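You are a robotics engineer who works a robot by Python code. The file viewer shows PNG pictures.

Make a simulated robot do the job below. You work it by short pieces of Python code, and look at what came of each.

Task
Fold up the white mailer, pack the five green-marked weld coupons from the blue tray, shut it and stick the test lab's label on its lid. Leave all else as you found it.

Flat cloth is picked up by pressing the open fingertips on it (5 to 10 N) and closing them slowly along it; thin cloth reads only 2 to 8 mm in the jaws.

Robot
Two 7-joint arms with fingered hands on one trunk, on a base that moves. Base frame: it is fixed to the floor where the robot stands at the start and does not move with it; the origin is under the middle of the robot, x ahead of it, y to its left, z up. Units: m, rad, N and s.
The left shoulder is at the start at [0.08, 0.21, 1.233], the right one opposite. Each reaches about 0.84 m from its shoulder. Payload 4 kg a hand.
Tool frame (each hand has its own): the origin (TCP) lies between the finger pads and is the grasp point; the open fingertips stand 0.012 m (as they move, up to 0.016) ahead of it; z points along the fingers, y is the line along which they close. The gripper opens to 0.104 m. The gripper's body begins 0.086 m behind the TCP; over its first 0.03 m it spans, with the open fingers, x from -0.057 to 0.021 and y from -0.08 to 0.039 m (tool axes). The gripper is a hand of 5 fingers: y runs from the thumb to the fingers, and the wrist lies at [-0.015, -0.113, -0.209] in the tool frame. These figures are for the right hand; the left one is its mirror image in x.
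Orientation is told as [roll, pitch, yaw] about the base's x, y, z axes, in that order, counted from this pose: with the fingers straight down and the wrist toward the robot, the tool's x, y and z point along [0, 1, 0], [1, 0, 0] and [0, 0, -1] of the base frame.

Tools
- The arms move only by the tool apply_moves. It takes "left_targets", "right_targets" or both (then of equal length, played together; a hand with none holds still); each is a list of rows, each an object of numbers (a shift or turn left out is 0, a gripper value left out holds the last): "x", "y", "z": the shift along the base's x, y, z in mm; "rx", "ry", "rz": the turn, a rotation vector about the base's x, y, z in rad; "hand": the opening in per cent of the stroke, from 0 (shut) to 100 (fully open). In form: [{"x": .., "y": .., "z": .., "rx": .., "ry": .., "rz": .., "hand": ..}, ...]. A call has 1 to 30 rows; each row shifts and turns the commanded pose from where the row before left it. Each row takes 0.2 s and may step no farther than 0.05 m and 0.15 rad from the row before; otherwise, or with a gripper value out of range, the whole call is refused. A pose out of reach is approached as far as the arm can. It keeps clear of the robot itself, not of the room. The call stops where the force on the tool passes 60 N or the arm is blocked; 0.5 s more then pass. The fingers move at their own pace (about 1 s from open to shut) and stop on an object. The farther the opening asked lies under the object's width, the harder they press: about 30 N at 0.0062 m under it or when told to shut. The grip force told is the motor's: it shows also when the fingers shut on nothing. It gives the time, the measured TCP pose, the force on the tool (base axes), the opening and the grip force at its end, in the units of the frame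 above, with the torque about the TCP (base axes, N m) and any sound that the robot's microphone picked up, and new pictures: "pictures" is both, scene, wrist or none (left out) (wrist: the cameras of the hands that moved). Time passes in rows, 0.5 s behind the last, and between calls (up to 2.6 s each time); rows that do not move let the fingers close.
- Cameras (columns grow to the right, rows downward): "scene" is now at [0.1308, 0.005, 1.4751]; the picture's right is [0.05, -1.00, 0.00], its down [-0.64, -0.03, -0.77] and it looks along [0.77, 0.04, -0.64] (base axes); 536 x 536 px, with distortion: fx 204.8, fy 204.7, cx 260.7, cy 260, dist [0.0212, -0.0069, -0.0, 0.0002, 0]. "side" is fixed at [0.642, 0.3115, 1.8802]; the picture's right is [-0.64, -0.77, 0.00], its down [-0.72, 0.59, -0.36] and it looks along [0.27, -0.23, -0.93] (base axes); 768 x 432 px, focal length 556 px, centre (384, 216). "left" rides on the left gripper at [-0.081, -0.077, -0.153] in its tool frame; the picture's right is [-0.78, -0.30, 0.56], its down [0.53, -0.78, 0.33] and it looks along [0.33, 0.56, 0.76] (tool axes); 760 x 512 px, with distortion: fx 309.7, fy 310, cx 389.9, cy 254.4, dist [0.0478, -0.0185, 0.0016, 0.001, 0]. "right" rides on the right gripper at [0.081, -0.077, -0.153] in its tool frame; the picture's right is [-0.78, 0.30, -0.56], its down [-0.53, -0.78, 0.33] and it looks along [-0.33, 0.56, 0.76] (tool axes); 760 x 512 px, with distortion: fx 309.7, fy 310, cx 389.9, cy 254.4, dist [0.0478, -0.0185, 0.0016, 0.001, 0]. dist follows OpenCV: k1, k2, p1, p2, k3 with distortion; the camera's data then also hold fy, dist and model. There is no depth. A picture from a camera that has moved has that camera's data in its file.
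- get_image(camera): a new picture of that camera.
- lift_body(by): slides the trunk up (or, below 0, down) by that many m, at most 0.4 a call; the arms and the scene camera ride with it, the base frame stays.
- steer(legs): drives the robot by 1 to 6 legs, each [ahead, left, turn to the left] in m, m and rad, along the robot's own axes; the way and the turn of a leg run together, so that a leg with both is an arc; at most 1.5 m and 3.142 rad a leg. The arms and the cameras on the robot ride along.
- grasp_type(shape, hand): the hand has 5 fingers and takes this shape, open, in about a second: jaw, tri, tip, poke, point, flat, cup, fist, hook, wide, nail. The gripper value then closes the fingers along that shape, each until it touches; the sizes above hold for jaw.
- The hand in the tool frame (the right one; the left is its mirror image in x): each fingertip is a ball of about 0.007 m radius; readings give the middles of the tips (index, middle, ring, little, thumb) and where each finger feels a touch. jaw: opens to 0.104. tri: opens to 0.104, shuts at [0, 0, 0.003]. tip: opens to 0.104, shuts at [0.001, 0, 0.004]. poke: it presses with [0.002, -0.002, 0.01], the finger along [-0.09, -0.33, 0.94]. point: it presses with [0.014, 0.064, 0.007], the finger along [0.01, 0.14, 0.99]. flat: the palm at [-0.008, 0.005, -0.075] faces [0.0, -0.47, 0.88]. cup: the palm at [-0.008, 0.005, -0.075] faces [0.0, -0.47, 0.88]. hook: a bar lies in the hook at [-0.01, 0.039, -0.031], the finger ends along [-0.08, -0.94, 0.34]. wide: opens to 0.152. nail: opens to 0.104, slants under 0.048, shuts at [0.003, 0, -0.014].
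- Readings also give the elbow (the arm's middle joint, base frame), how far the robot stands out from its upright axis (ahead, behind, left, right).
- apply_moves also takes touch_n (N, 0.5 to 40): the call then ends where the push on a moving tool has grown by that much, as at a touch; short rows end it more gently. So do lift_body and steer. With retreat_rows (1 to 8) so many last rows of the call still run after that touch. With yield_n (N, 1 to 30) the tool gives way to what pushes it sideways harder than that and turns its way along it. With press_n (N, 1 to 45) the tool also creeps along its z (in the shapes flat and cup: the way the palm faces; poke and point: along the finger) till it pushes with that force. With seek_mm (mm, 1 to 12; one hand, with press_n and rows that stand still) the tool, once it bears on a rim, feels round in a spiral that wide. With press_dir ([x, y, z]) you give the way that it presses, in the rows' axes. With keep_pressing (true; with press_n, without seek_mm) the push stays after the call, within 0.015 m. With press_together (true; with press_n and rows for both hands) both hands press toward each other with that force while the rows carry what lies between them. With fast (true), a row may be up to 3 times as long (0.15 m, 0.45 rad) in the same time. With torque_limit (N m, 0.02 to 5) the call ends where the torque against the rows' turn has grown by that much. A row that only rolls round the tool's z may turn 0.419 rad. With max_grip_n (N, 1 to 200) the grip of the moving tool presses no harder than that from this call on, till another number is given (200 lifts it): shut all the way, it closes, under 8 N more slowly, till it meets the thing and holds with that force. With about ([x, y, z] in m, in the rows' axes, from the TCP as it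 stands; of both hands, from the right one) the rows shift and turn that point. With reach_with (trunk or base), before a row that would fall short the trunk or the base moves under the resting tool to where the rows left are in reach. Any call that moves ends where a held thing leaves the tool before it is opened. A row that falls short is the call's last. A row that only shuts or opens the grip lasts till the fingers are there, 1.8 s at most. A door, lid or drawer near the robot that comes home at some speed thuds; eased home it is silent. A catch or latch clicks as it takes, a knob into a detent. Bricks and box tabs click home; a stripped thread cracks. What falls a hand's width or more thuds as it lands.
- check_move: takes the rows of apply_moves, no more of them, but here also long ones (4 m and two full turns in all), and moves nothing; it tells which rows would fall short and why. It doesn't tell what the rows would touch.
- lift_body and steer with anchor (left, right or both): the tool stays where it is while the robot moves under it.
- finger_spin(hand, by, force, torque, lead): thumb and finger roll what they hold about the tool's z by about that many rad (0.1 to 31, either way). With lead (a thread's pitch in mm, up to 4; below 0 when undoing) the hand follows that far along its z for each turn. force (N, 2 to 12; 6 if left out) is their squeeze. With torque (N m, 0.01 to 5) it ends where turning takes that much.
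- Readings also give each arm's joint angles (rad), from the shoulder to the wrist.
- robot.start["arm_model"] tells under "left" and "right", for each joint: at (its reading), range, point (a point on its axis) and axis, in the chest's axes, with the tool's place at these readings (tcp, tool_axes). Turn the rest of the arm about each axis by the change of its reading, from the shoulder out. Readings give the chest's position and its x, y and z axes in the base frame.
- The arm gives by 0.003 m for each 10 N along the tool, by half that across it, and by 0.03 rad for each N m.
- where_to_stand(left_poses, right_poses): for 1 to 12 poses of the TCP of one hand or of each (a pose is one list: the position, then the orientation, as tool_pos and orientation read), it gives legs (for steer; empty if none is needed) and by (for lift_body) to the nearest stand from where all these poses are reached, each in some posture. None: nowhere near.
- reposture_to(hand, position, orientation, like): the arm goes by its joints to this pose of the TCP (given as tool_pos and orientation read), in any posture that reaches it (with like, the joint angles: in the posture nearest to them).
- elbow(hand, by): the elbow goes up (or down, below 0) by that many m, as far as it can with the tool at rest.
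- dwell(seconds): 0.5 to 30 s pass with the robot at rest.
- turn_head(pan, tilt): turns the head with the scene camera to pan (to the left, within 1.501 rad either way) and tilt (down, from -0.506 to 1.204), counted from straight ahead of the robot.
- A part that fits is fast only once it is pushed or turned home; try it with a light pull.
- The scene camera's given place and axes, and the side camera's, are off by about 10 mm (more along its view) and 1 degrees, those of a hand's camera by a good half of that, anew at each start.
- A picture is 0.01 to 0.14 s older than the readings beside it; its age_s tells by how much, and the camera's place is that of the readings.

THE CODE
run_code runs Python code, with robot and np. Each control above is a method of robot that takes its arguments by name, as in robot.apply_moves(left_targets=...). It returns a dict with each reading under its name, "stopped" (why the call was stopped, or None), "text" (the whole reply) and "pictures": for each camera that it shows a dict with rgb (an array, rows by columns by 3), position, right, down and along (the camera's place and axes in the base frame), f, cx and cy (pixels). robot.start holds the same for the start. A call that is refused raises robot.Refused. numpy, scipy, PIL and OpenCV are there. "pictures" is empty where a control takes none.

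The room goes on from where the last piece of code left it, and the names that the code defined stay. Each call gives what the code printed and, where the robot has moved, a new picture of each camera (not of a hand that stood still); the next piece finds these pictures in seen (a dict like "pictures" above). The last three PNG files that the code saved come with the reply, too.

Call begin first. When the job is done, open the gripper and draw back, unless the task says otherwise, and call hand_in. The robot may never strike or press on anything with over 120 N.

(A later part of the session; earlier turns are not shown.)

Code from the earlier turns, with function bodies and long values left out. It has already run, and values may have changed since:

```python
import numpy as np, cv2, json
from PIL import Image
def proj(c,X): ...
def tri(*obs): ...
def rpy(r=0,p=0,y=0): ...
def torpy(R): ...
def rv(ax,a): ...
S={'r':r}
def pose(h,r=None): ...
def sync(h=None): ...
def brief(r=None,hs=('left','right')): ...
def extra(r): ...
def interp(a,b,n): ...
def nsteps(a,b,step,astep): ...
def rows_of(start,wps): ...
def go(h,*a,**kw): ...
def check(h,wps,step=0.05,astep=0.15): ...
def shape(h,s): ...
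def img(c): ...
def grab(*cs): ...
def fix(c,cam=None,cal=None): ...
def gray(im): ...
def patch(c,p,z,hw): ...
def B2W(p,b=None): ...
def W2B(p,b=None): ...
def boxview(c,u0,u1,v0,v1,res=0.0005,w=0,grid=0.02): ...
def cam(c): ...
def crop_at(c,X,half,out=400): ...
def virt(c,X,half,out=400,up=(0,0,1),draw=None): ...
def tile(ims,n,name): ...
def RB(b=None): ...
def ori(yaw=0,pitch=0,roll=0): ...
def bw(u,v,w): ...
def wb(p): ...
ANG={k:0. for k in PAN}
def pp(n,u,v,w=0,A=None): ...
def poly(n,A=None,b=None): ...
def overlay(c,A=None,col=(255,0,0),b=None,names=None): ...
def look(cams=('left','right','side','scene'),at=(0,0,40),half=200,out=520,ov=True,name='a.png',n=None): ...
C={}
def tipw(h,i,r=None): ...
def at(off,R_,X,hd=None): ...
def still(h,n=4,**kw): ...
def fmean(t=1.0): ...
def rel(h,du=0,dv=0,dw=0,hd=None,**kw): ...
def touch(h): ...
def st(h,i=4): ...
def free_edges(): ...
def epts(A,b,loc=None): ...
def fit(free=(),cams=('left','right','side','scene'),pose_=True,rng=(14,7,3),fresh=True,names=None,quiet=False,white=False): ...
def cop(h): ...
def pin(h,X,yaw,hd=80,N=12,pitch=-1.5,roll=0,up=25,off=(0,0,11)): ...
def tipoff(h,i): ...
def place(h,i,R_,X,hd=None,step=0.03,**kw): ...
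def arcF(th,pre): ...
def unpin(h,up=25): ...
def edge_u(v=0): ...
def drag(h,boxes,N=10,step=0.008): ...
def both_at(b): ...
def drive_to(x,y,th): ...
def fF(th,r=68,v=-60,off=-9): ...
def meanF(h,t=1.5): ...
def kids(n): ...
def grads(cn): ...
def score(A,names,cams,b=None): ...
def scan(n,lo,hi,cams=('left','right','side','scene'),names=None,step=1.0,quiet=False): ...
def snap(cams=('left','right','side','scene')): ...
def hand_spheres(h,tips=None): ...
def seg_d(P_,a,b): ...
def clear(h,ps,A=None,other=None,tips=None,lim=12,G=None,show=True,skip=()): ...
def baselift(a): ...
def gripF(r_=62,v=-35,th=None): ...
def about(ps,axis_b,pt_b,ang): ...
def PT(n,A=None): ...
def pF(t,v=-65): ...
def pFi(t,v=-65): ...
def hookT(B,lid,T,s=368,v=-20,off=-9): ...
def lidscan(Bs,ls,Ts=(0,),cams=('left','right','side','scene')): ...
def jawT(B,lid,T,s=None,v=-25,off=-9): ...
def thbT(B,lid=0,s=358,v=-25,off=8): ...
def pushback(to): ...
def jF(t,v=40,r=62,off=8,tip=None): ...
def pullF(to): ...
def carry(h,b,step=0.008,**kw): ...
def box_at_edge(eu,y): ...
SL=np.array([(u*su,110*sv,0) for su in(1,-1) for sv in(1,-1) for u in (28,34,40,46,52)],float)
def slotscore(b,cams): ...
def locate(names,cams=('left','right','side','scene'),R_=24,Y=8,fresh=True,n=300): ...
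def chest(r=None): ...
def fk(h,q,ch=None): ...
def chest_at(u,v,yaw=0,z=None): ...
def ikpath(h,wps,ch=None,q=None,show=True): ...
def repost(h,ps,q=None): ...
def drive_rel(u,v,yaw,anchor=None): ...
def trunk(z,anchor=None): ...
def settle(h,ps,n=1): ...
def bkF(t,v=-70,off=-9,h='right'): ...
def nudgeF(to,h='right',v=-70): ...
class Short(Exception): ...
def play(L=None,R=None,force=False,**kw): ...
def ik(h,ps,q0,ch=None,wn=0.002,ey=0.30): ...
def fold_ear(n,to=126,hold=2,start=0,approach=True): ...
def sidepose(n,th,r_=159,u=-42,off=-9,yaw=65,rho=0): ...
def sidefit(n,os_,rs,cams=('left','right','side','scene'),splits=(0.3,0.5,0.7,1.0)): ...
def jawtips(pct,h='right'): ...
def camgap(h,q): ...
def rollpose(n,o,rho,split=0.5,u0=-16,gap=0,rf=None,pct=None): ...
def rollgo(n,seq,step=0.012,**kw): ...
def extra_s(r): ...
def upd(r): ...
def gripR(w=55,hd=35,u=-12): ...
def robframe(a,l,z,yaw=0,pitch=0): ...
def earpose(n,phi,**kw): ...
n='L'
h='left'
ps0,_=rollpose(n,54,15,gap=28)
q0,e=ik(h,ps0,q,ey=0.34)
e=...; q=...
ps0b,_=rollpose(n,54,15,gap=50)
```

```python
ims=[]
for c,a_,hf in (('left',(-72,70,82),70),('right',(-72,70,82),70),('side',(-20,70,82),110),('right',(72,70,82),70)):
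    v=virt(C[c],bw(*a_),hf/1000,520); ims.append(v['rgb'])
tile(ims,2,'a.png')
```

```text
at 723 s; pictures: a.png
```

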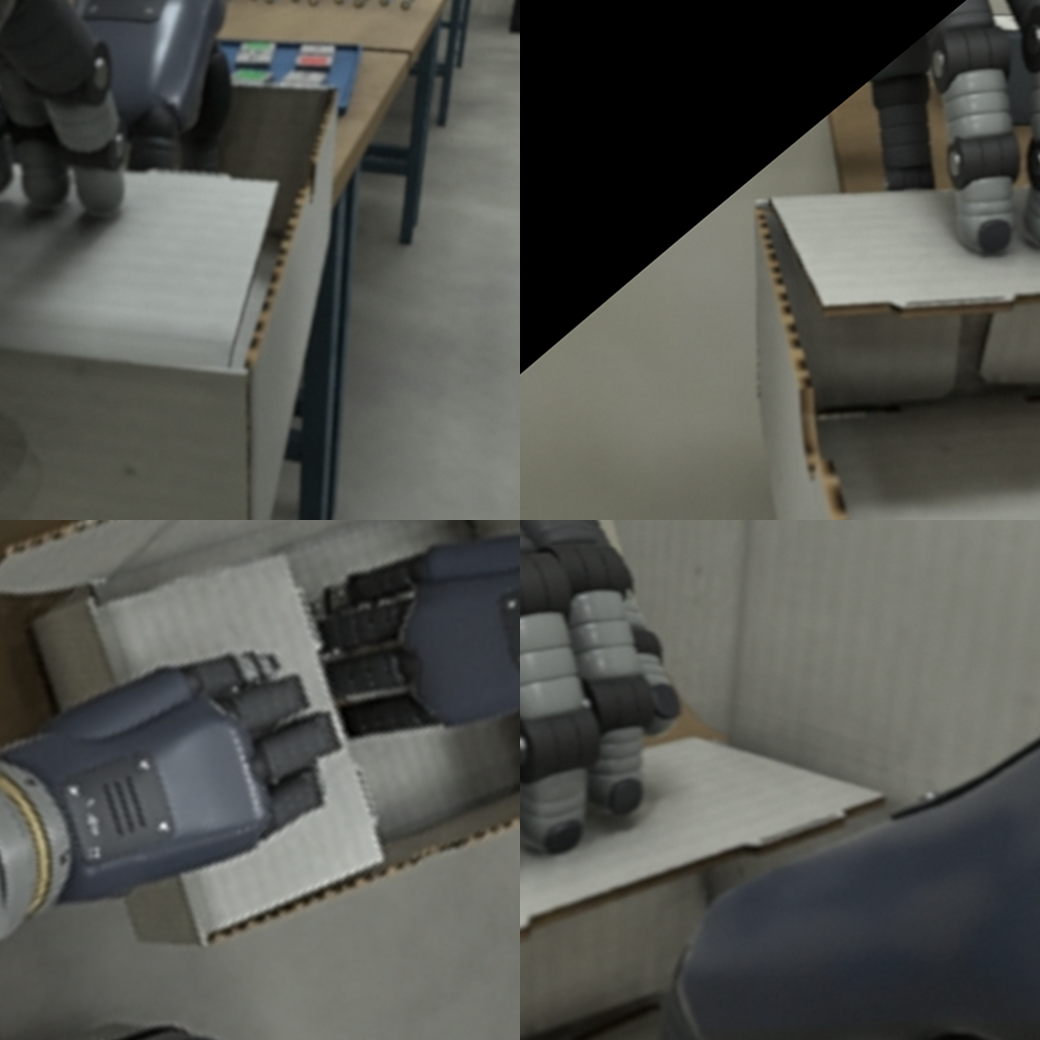

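```python
still(h,1,max_grip_n=20,quiet=True)
rollgo(n,[(90,97),(90,106),(90,115),(90,124),(90,132)],split=0.55)
rollgo(n,[(90,139),(90,146),(90,152),(90,158)],split=0.52)
ANG.update(oL=90,sL=82,iL=76)
look(at=(0,100,50),half=130,ov=False)
```

```text
(90, 132) {'left': array([ 0.6 , -0.11,  3.6 ]), 'right': array([-0.69,  0.46, 19.8 ])} 0.0437 1.5 [[-6.0, 25.0, 8.0], [12.0, 25.0, 8.0], [28.0, 22.0, 4.0], None, [-0.0, -22.0, 3.0]] 86
(90, 158) {'left': array([-1.1,  5.9,  3.1]), 'right': array([-0.17, -0.47, 19.1 ])} 0.0255 5.6 [[-6.0, 13.0, 4.0], [11.0, 12.0, 4.0], None, None, [-1.0, -10.0, 1.0]] 89
at 728 s; pictures: scene, left, side, a.png
```

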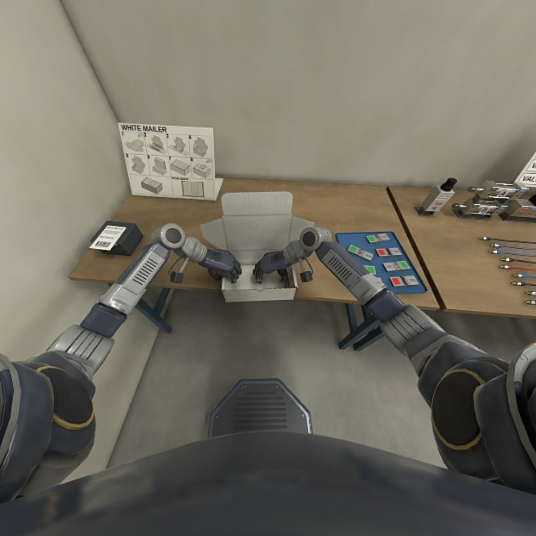

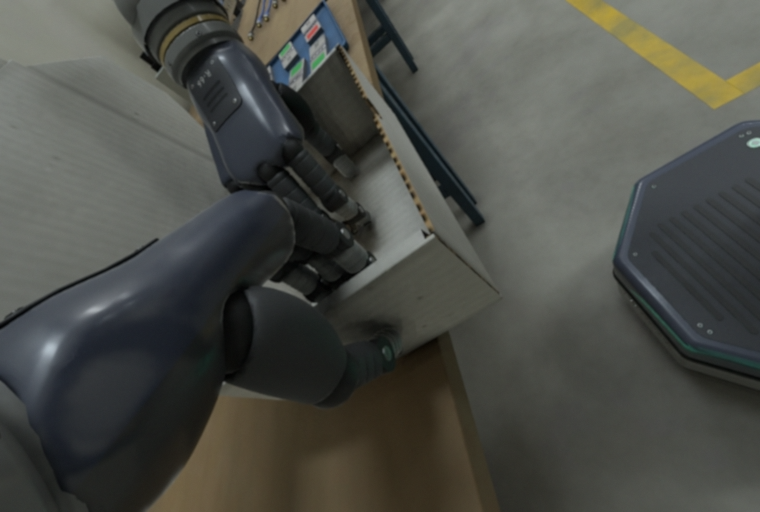

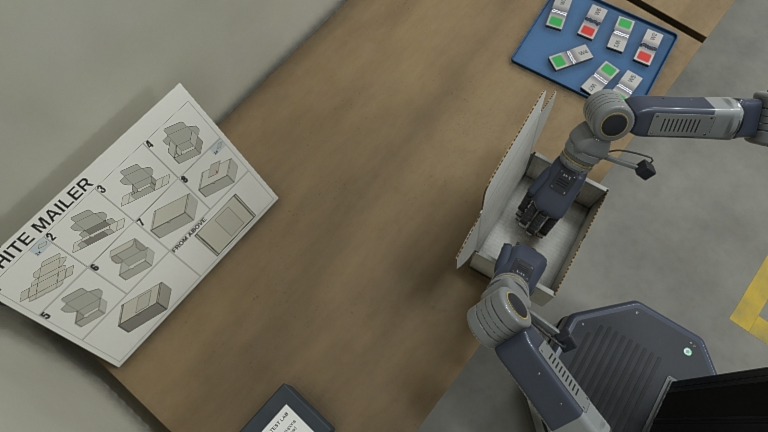

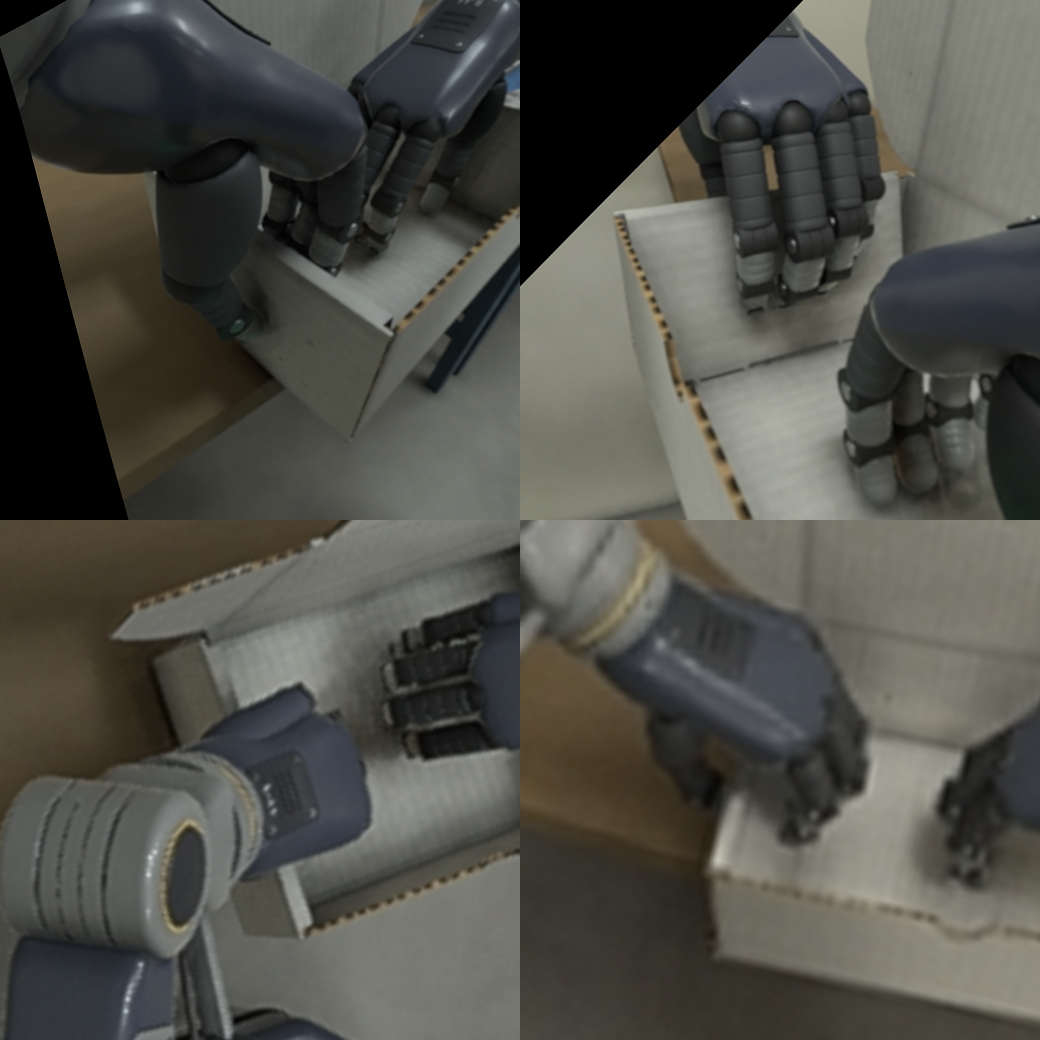

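```python
def rd(t=0.5):
    f=fmean(t); extra_s(S['r']); print(np.round(wb(pose(h)[0]),1),f['left'],f['right'],S['r'][h+'_width'],S['r'][h+'_grasp_force'])
psE,_=rollpose(n,90,178); print(np.round(wb(psE[0]),1),np.round(wb(pose(h)[0]),1))
for k,(rho,dz) in enumerate([(162,2),(167,4),(172,6),(178,8)]):
    ps,_=rollpose(n,90,rho)
    r=go(h,(ps[0]+[0,0,dz/1000],ps[1],ps[2]),step=0.004,quiet=True,max_grip_n=22); extra_s(r); rd()
look(at=(0,100,50),half=130,ov=False)
```

```text
[-16.  112.7  34.7] [-16.1 106.8  40. ]
[-15.9 106.5  41.1] [0.62 1.16 0.9 ] [-1.45 -1.4  19.6 ] 0.0254 1.2
[-16.5 108.6  40.2] [0.26 0.12 0.1 ] [-1.62 -0.38 21.1 ] 0.0216 4.5
[-16.2 108.3  41.4] [-0.93 -2.64  0.3 ] [-1.05 -0.27 18.1 ] 0.0188 12.2
[-16.4 111.   42.3] [ 0.81 -4.32 -2.2 ] [-1.56  0.98 19.2 ] 0.0172 21.6
at 733 s; pictures: scene, left, side, a.png
```

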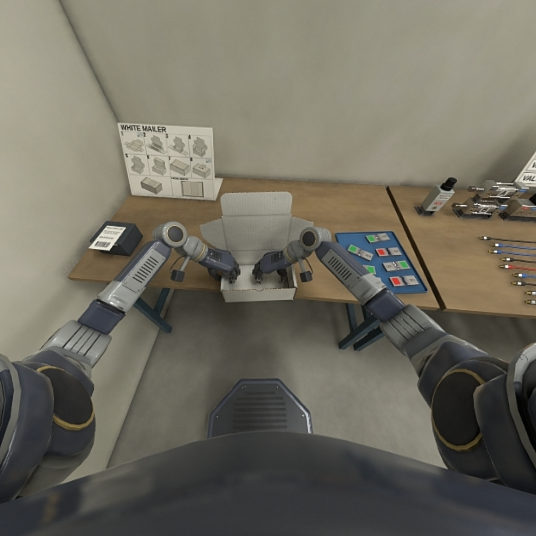

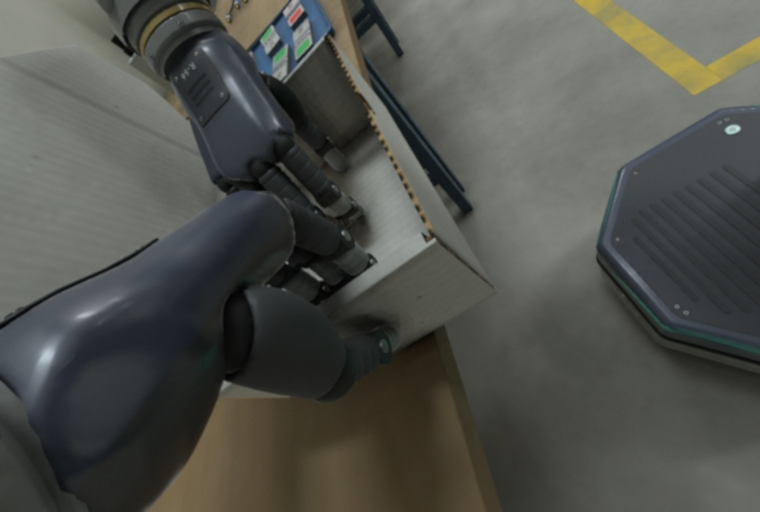

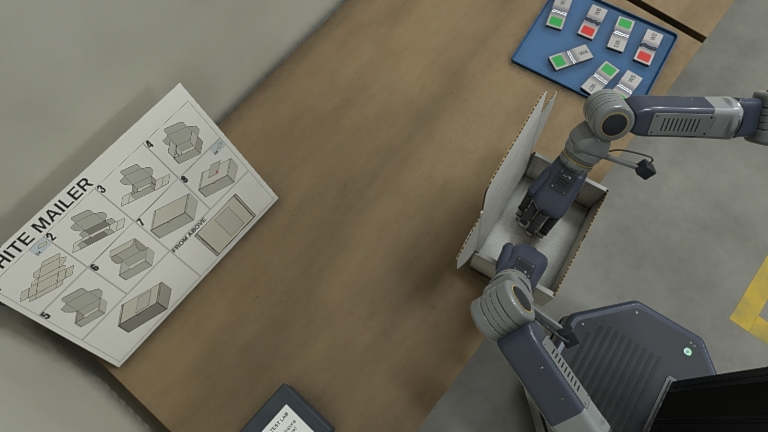

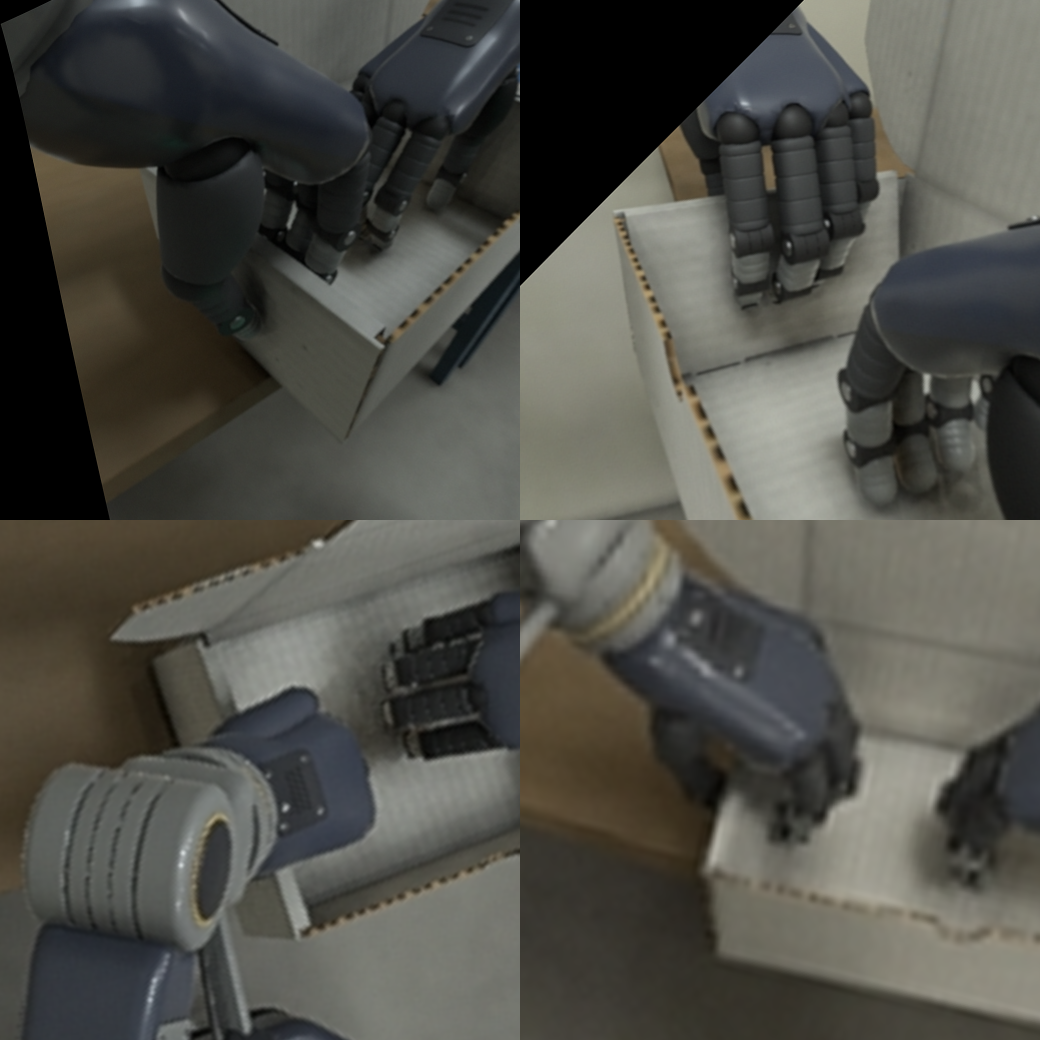

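```python
r=rel(h,0,0,0,hd=0,max_grip_n=28,quiet=True); extra_s(r); rd()
for k in range(8):
    if S['r'][h+'_width']<0.009: break
    r=rel(h,0,0,1.5,step=0.002,quiet=True); extra_s(r); rd()
look(at=(0,100,50),half=130,ov=False)
```

```text
[-16.4 113.9  39.5] [-0.99  2.9  -3.6 ] [-0.08 -1.14 20.3 ] 0.0112 27.7
[-17.2 114.1  42. ] [-0.6   1.91 -5.1 ] [-1.41 -0.99 21.3 ] 0.0102 27.6
[-16.3 114.2  42.1] [ 0.02  2.75 -6.  ] [-1.22 -2.54 21.8 ] 0.0101 28.2
[-15.4 114.   41.6] [-0.64  2.98 -7.5 ] [-1.24 -2.32 20.6 ] 0.0089 28.4
at 738 s; pictures: scene, left, side, a.png
```

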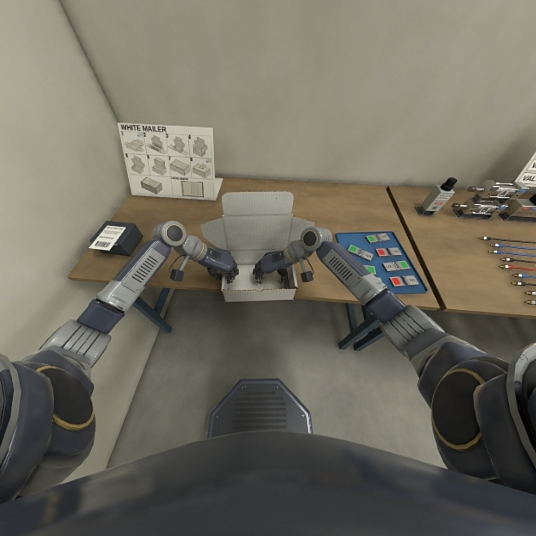

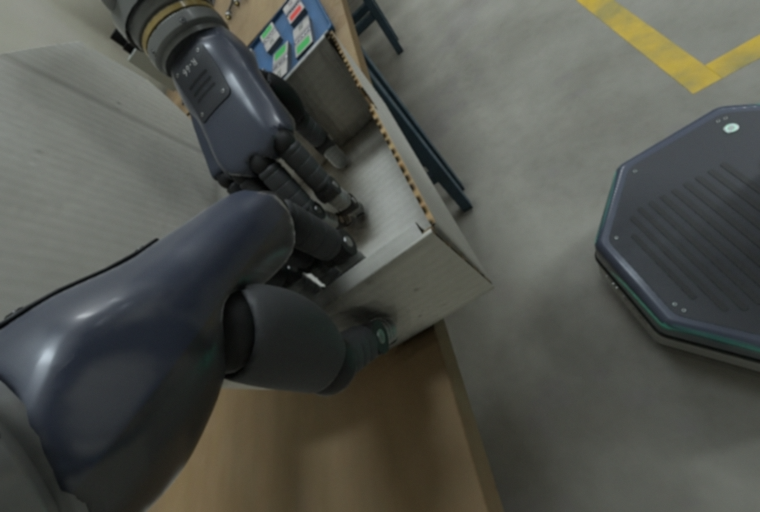

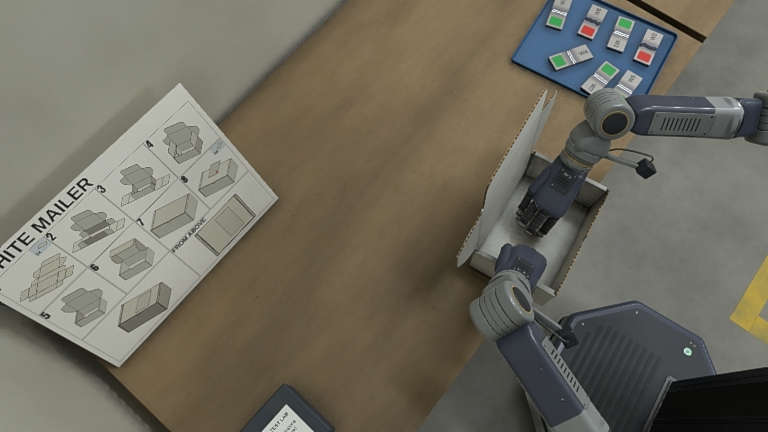

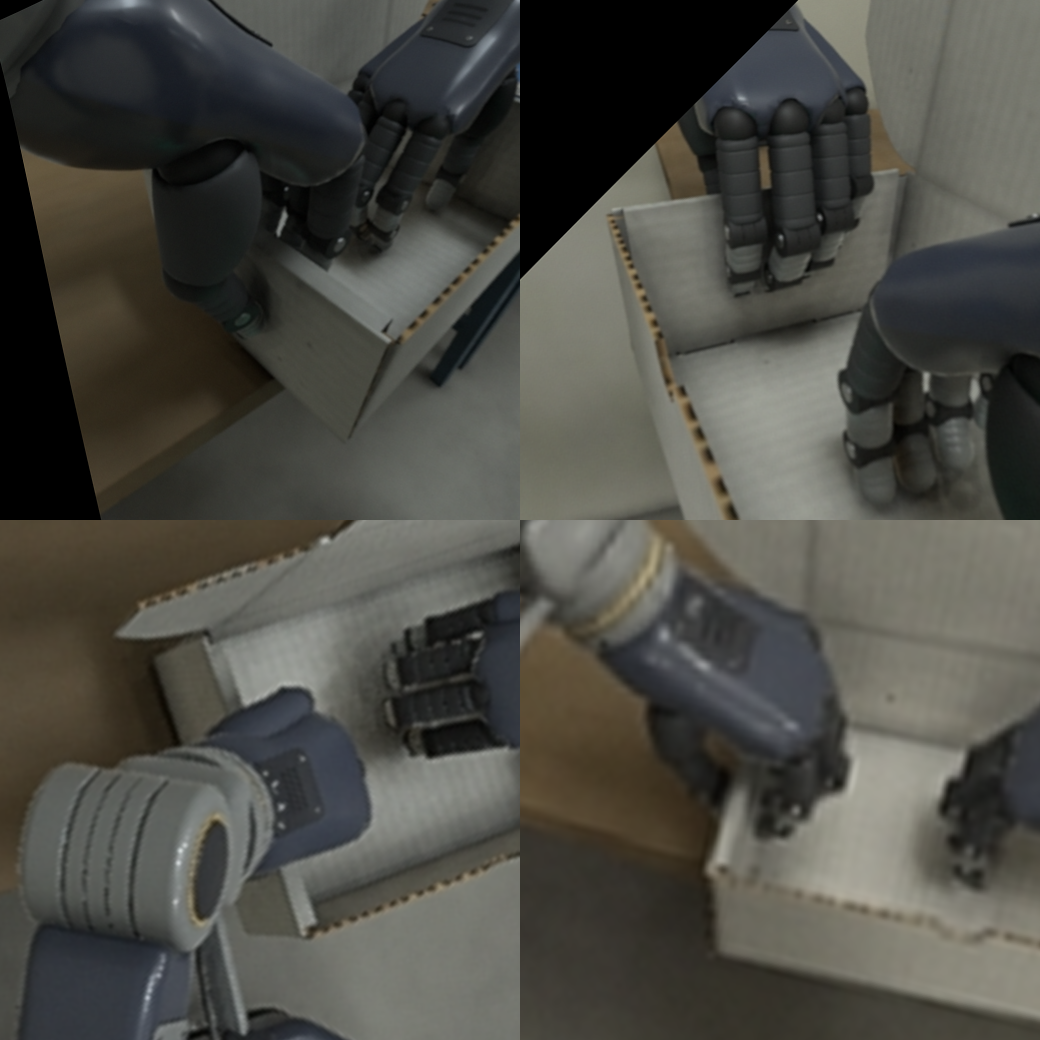

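```python
for k in range(12):
    r=rel(h,0,0,-1.5,step=0.002,quiet=True); extra_s(r); rd()
    if (RB().T@np.array(S['r']['left_contact_force']))[2]>5: break
r=rel(h,0,0,2,step=0.002,quiet=True); rd()
r=rel(h,0,0,0,hd=16,quiet=True); extra_s(r); rd(1.0)
r=rel(h,0,0,0,hd=35,quiet=True); extra_s(r); rd(1.0); print(touch(h))
look(at=(0,100,50),half=130,ov=False)
```

```text
[-17.6 113.8  43.2] [-0.69  2.26 -6.  ] [-1.42 -1.62 19.2 ] 0.0089 28.2
[-15.7 113.6  42.2] [-0.56  4.12 -4.9 ] [-1.24 -2.32 19.2 ] 0.0089 28.4
[-15.5 113.8  41.2] [-0.79  3.46 -3.7 ] [-1.19 -0.96 18.9 ] 0.0089 27.8
[-15.3 113.6  41.1] [-1.22  4.35 -0.3 ] [-0.04 -2.53 18.7 ] 0.0091 28.1
[-15.5 113.6  40.9] [-0.35  5.    1.3 ] [ 0.11 -1.2  20.1 ] 0.0091 27.8
[-16.1 114.   39.4] [-0.13  3.23  4.9 ] [-1.17 -1.5  18.1 ] 0.0092 27.6
[-16.  114.   39.3] [-0.22  3.58  6.8 ] [ 1.   -0.46 21.5 ] 0.0092 27.4
[-16.1 114.   39.5] [0.68 2.52 1.9 ] [-0.51 -2.05 20.  ] 0.0092 28.2
[-15.4 112.6  40. ] [-0.45 -0.37  0.2 ] [-0.58 -0.43 18.8 ] 0.015 0.1
[-15.4 112.5  39.9] [ 0.24 -0.51 -0.1 ] [-0.26 -0.12 19.1 ] 0.0367 0.1
None
at 750 s; pictures: scene, left, side, a.png
```

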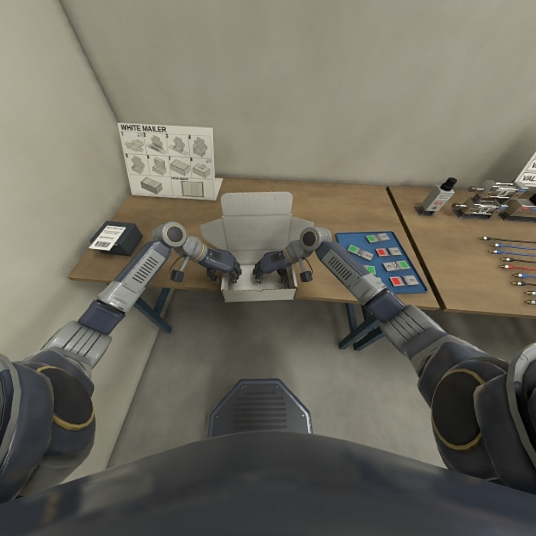

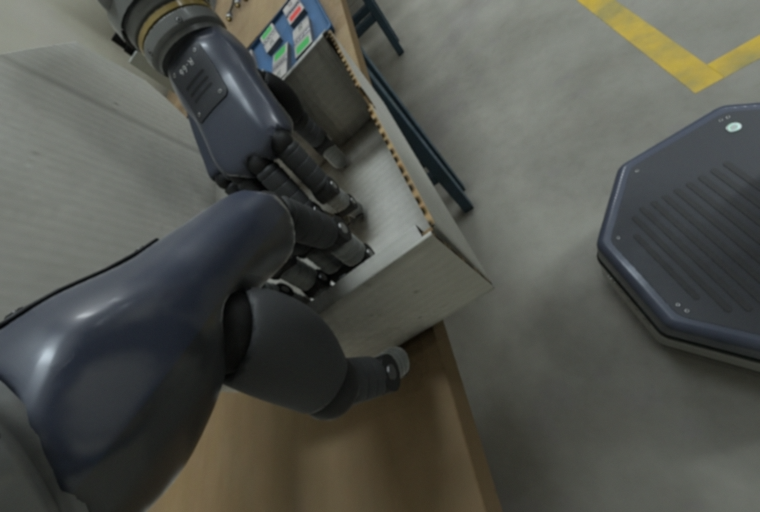

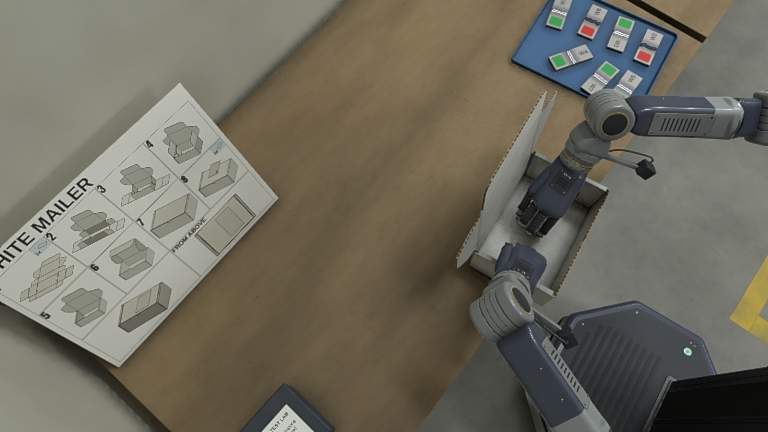

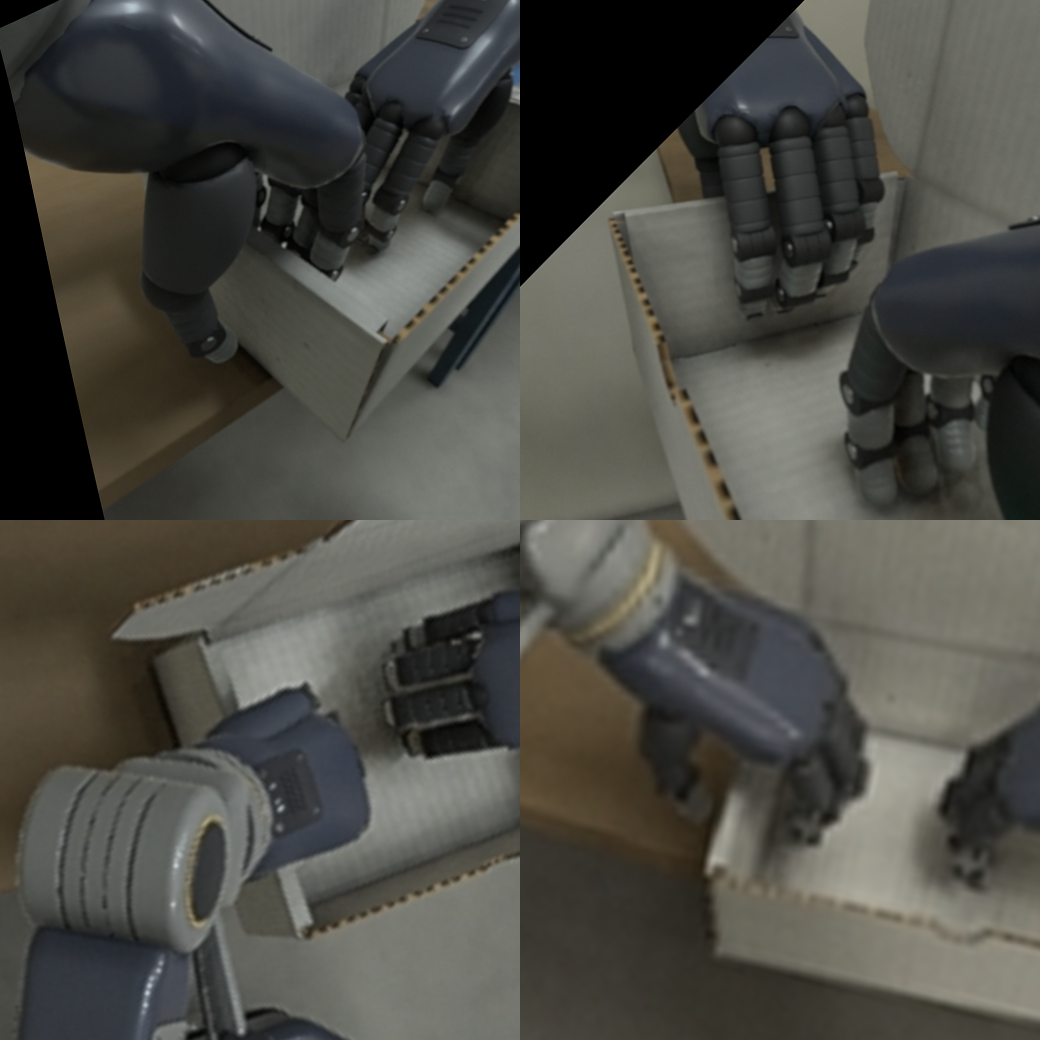

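```python
rel(h,0,0,70,quiet=True); rel(h,-10,60,20,quiet=True)
ANG.update(oL=90,sL=90,iL=90)
snap()
ims=[]
for c,a_,hf in (('right',(0,110,10),80),('right',(0,110,70),90),('scene',(0,110,30),90),('side',(0,110,50),100)):
    v=virt(C[c],bw(*a_),hf/1000,520); ims.append(v['rgb'])
tile(ims,2,'a.png')
look(at=(0,60,50),half=160,name='b.png')
```

```text
at 753 s; pictures: scene, left, side, a.png, b.png
```

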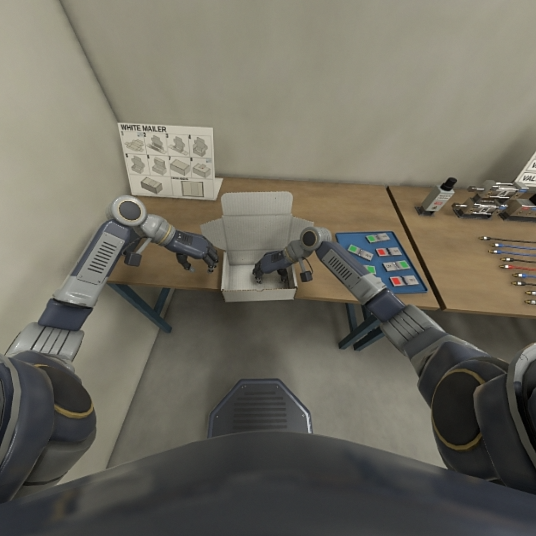

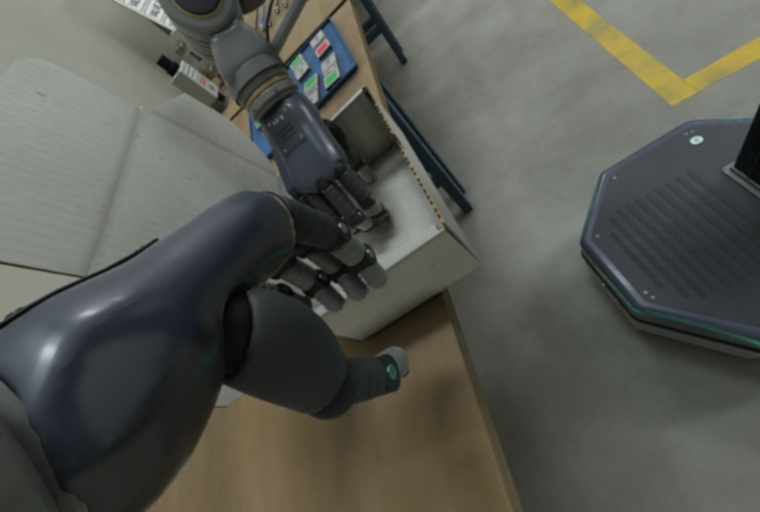

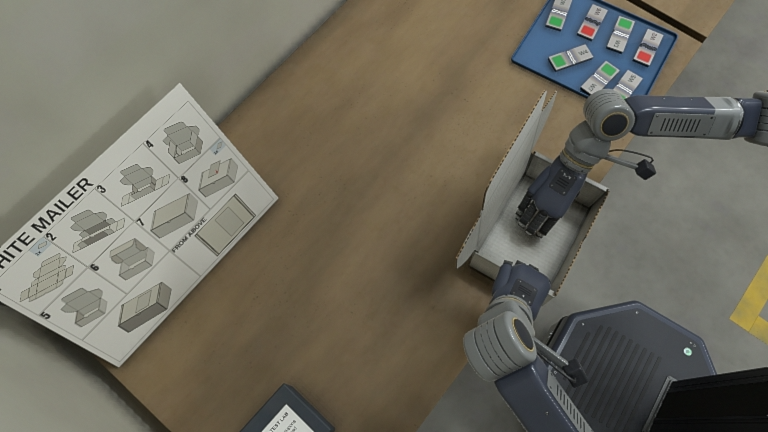

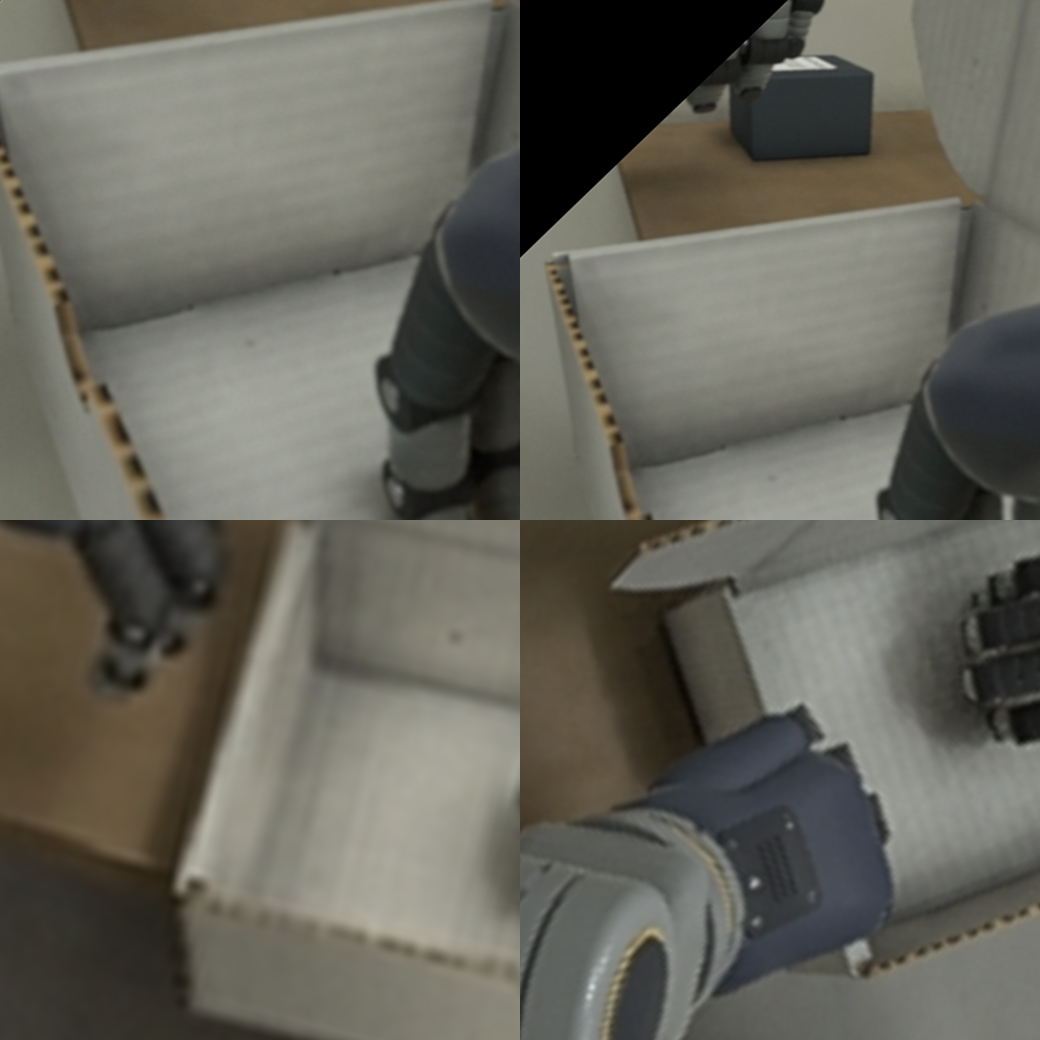

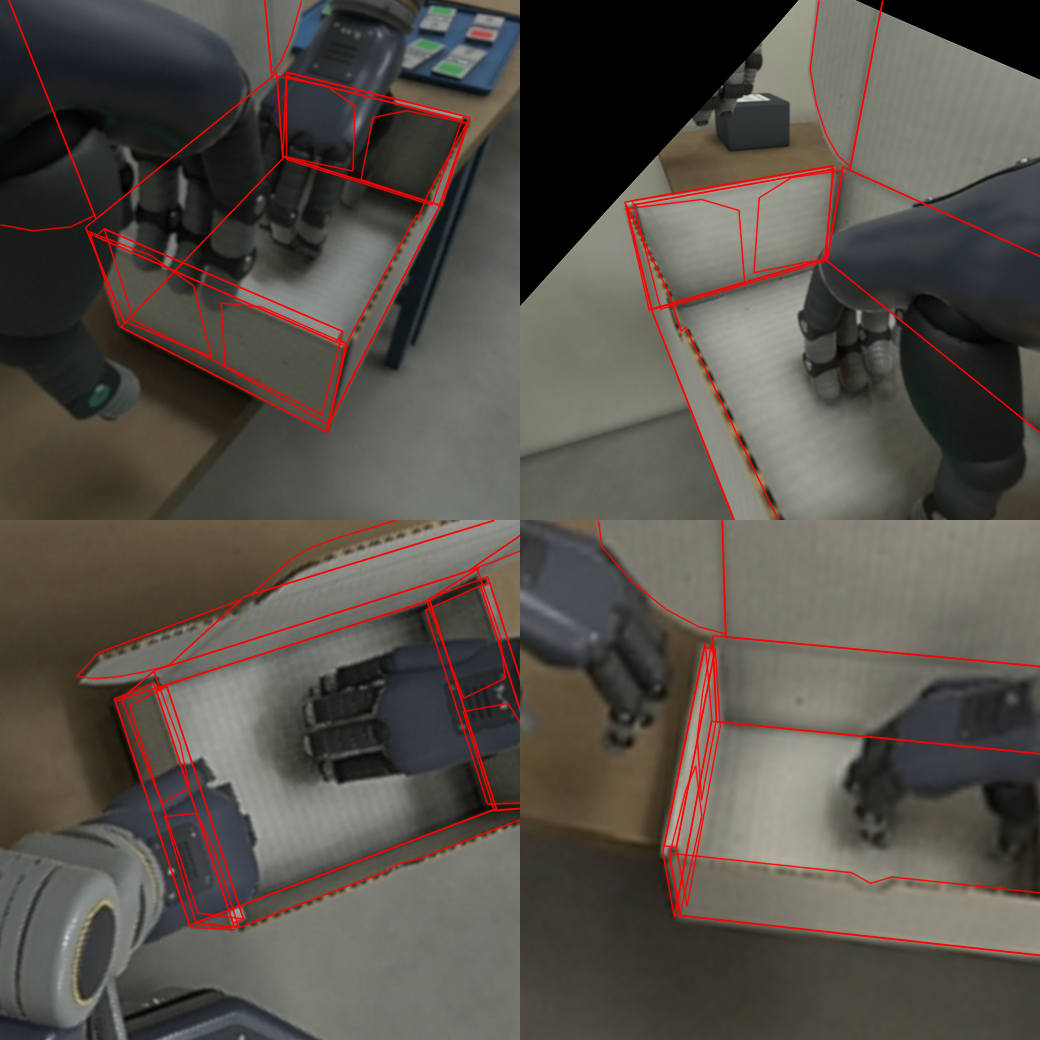

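```python
print([k for k in S['r'].keys()])
def boxview(c,w,u0,u1,v0,v1,res=0.25,grid=10,name=None):
    us=np.arange(u1,u0,-res); vs=np.arange(v1,v0,-res); U,V_=np.meshgrid(us,vs,indexing='ij')
    P=np.stack([U.ravel(),V_.ravel(),np.full(U.size,w)],1)/1000@RB().T+bw(0,0,0)
    uv=proj(c,P).astype(np.float32)
    im=cv2.remap(np.ascontiguousarray(c['rgb']),uv[:,0].reshape(U.shape),uv[:,1].reshape(U.shape),cv2.INTER_CUBIC)
    if grid:
        for u in np.arange(np.ceil(u0/grid)*grid,u1,grid):
            r=int(round((u1-u)/res)); cv2.line(im,(0,r),(10,r),(255,0,0),1); cv2.putText(im,'%d'%u,(12,r+4),0,0.35,(255,0,0),1)
        for v in np.arange(np.ceil(v0/grid)*grid,v1,grid):
            r=int(round((v1-v)/res)); cv2.line(im,(r,0),(r,10),(255,0,0),1); cv2.putText(im,'%d'%v,(r-10,22),0,0.35,(255,0,0),1); cv2.line(im,(r,im.shape[0]-10),(r,im.shape[0]),(255,0,0),1)
    if name: Image.fromarray(im).save(name)
    return im
a=boxview(C['right'],0,-85,85,70,140,res=0.2); b=boxview(C['left'],0,-85,85,-140,-70,res=0.2); c_=boxview(C['side'],0,-85,85,-140,-70,res=0.2)
tile([a,b,c_],3,'a.png')
```

```text
['stopped', 'text', 't', 'left_tool_pos', 'left_orientation', 'left_contact_force', 'left_wrist_torque', 'left_width', 'left_grasp_force', 'left_shape', 'left_fingertips', 'left_joint angles', 'left_elbow', 'right_tool_pos', 'right_orientation', 'right_contact_force', 'right_still pressing with', 'right_wrist_torque', 'right_width', 'right_grasp_force', 'right_shape', 'right_fingertips', 'right_touch', 'right_joint angles', 'right_elbow', "left joints allow a turn about the tool's z of", 'trunk travel left (down, up)', 'robot x, y, heading', 'stands out', 'chest position', 'chest axes', 'head pan, tilt', 'pictures']
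at 753 s; pictures: a.png
```

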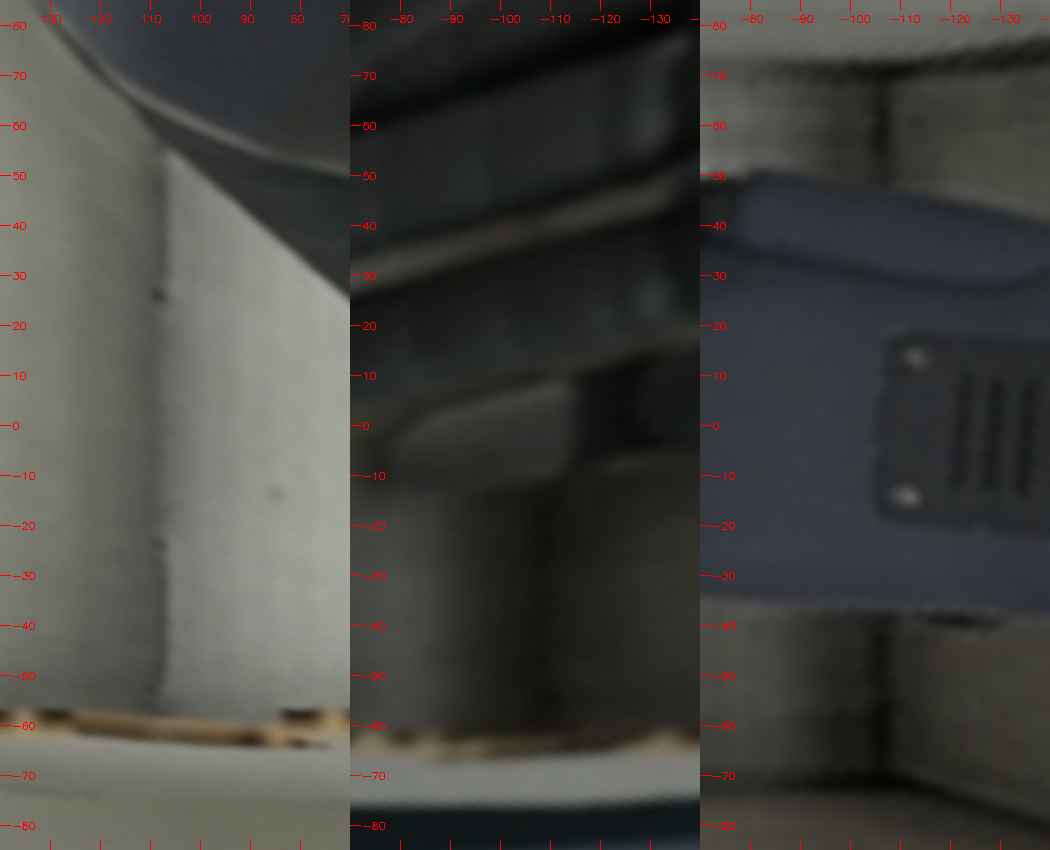

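```python
print(np.unique(SL[:,1]),np.unique(SL[:,0]))
def wallgrip(h,w=27,u=-12,pitch=-4,hd=35):
    s=1 if h=='left' else -1
    return at((0,0,4),ori(-s*90,pitch),(u,s*113,w),hd)
for w in (35,30,25,20):
    clear('left',wallgrip('left',w),tips=jawtips(35,'left'),other=pose('right')); clear('left',wallgrip('left',w),tips=jawtips(8,'left'),lim=4)
```

```text
[-110.  110.] [-52. -46. -40. -34. -28.  28.  34.  40.  46.  52.]
L clear: lit-iL:10 lit-sL:11
L clear: thbT-oL:-2 idxT-iL:-1 midT-iL:-1 ringT-iL:-1 lit-iL:0 litT-iL:0 idxT-eFL:3 midT-eFL:3 ringT-eBL:3 lit-sL:4 idx-iL:4
L clear: lit-iL:9 lit-sL:10
L clear: thbT-oL:-2 idxT-iL:-1 midT-iL:-1 ringT-iL:-1 lit-iL:0 litT-iL:0 idxT-eFL:3 midT-eFL:3 lit-sL:3 ringT-eBL:4 idx-iL:4
L clear: lit-iL:9 lit-sL:10
L clear: thbT-oL:-2 idxT-iL:-1 midT-iL:-1 ringT-iL:-1 lit-iL:0 litT-iL:0 idxT-eFL:3 midT-eFL:3 ringT-eBL:4 lit-sL:4 idx-iL:4
L clear: lit-iL:8 lit-sL:9 palm-sL:12
L clear: thbT-oL:-2 idxT-iL:-1 midT-iL:-1 ringT-iL:-1 lit-iL:0 litT-iL:0 idxT-eFL:3 midT-eFL:3 ringT-eBL:4 idx-iL:4
at 753 s; pictures: none, as the robot has not moved
```

```python
h='left'
go(h,wallgrip(h,110),quiet=True); settle(h,wallgrip(h,100)); go(h,wallgrip(h,22),step=0.015,quiet=True); rd()
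r=rel(h,0,0,0,hd=0,max_grip_n=25,quiet=True); extra_s(r); rd(1.0)
r=rel(h,0,0,0,hd=0,max_grip_n=38,quiet=True); extra_s(r); rd(1.0); print(touch(h))
look(at=(0,100,30),half=110,ov=False)
```

```text
[ -9.9 114.1  26.7] [-0.38  0.13  0.  ] [ 0.45 -1.43 18.4 ] 0.0367 0.0
HEARD: click, click
  | heard: click, click
[-11.5 112.6  27. ] [-1.65 -1.96  0.5 ] [ 0.12 -0.57 18.4 ] 0.0032 25.2
[-10.1 113.   26.6] [ 1.01 -3.43 -0.6 ] [-1.05 -0.27 20.2 ] 0.0028 29.9
[[-0.0051, 0.0037, 0.0037], [0.0103, 0.0026, 0.0044], [0.0268, 0.0032, -0.0004], [0.0427, 0.004, -0.0122], [-0.0004, -0.0061, 0.0024]]
at 763 s; pictures: scene, left, side, a.png
```

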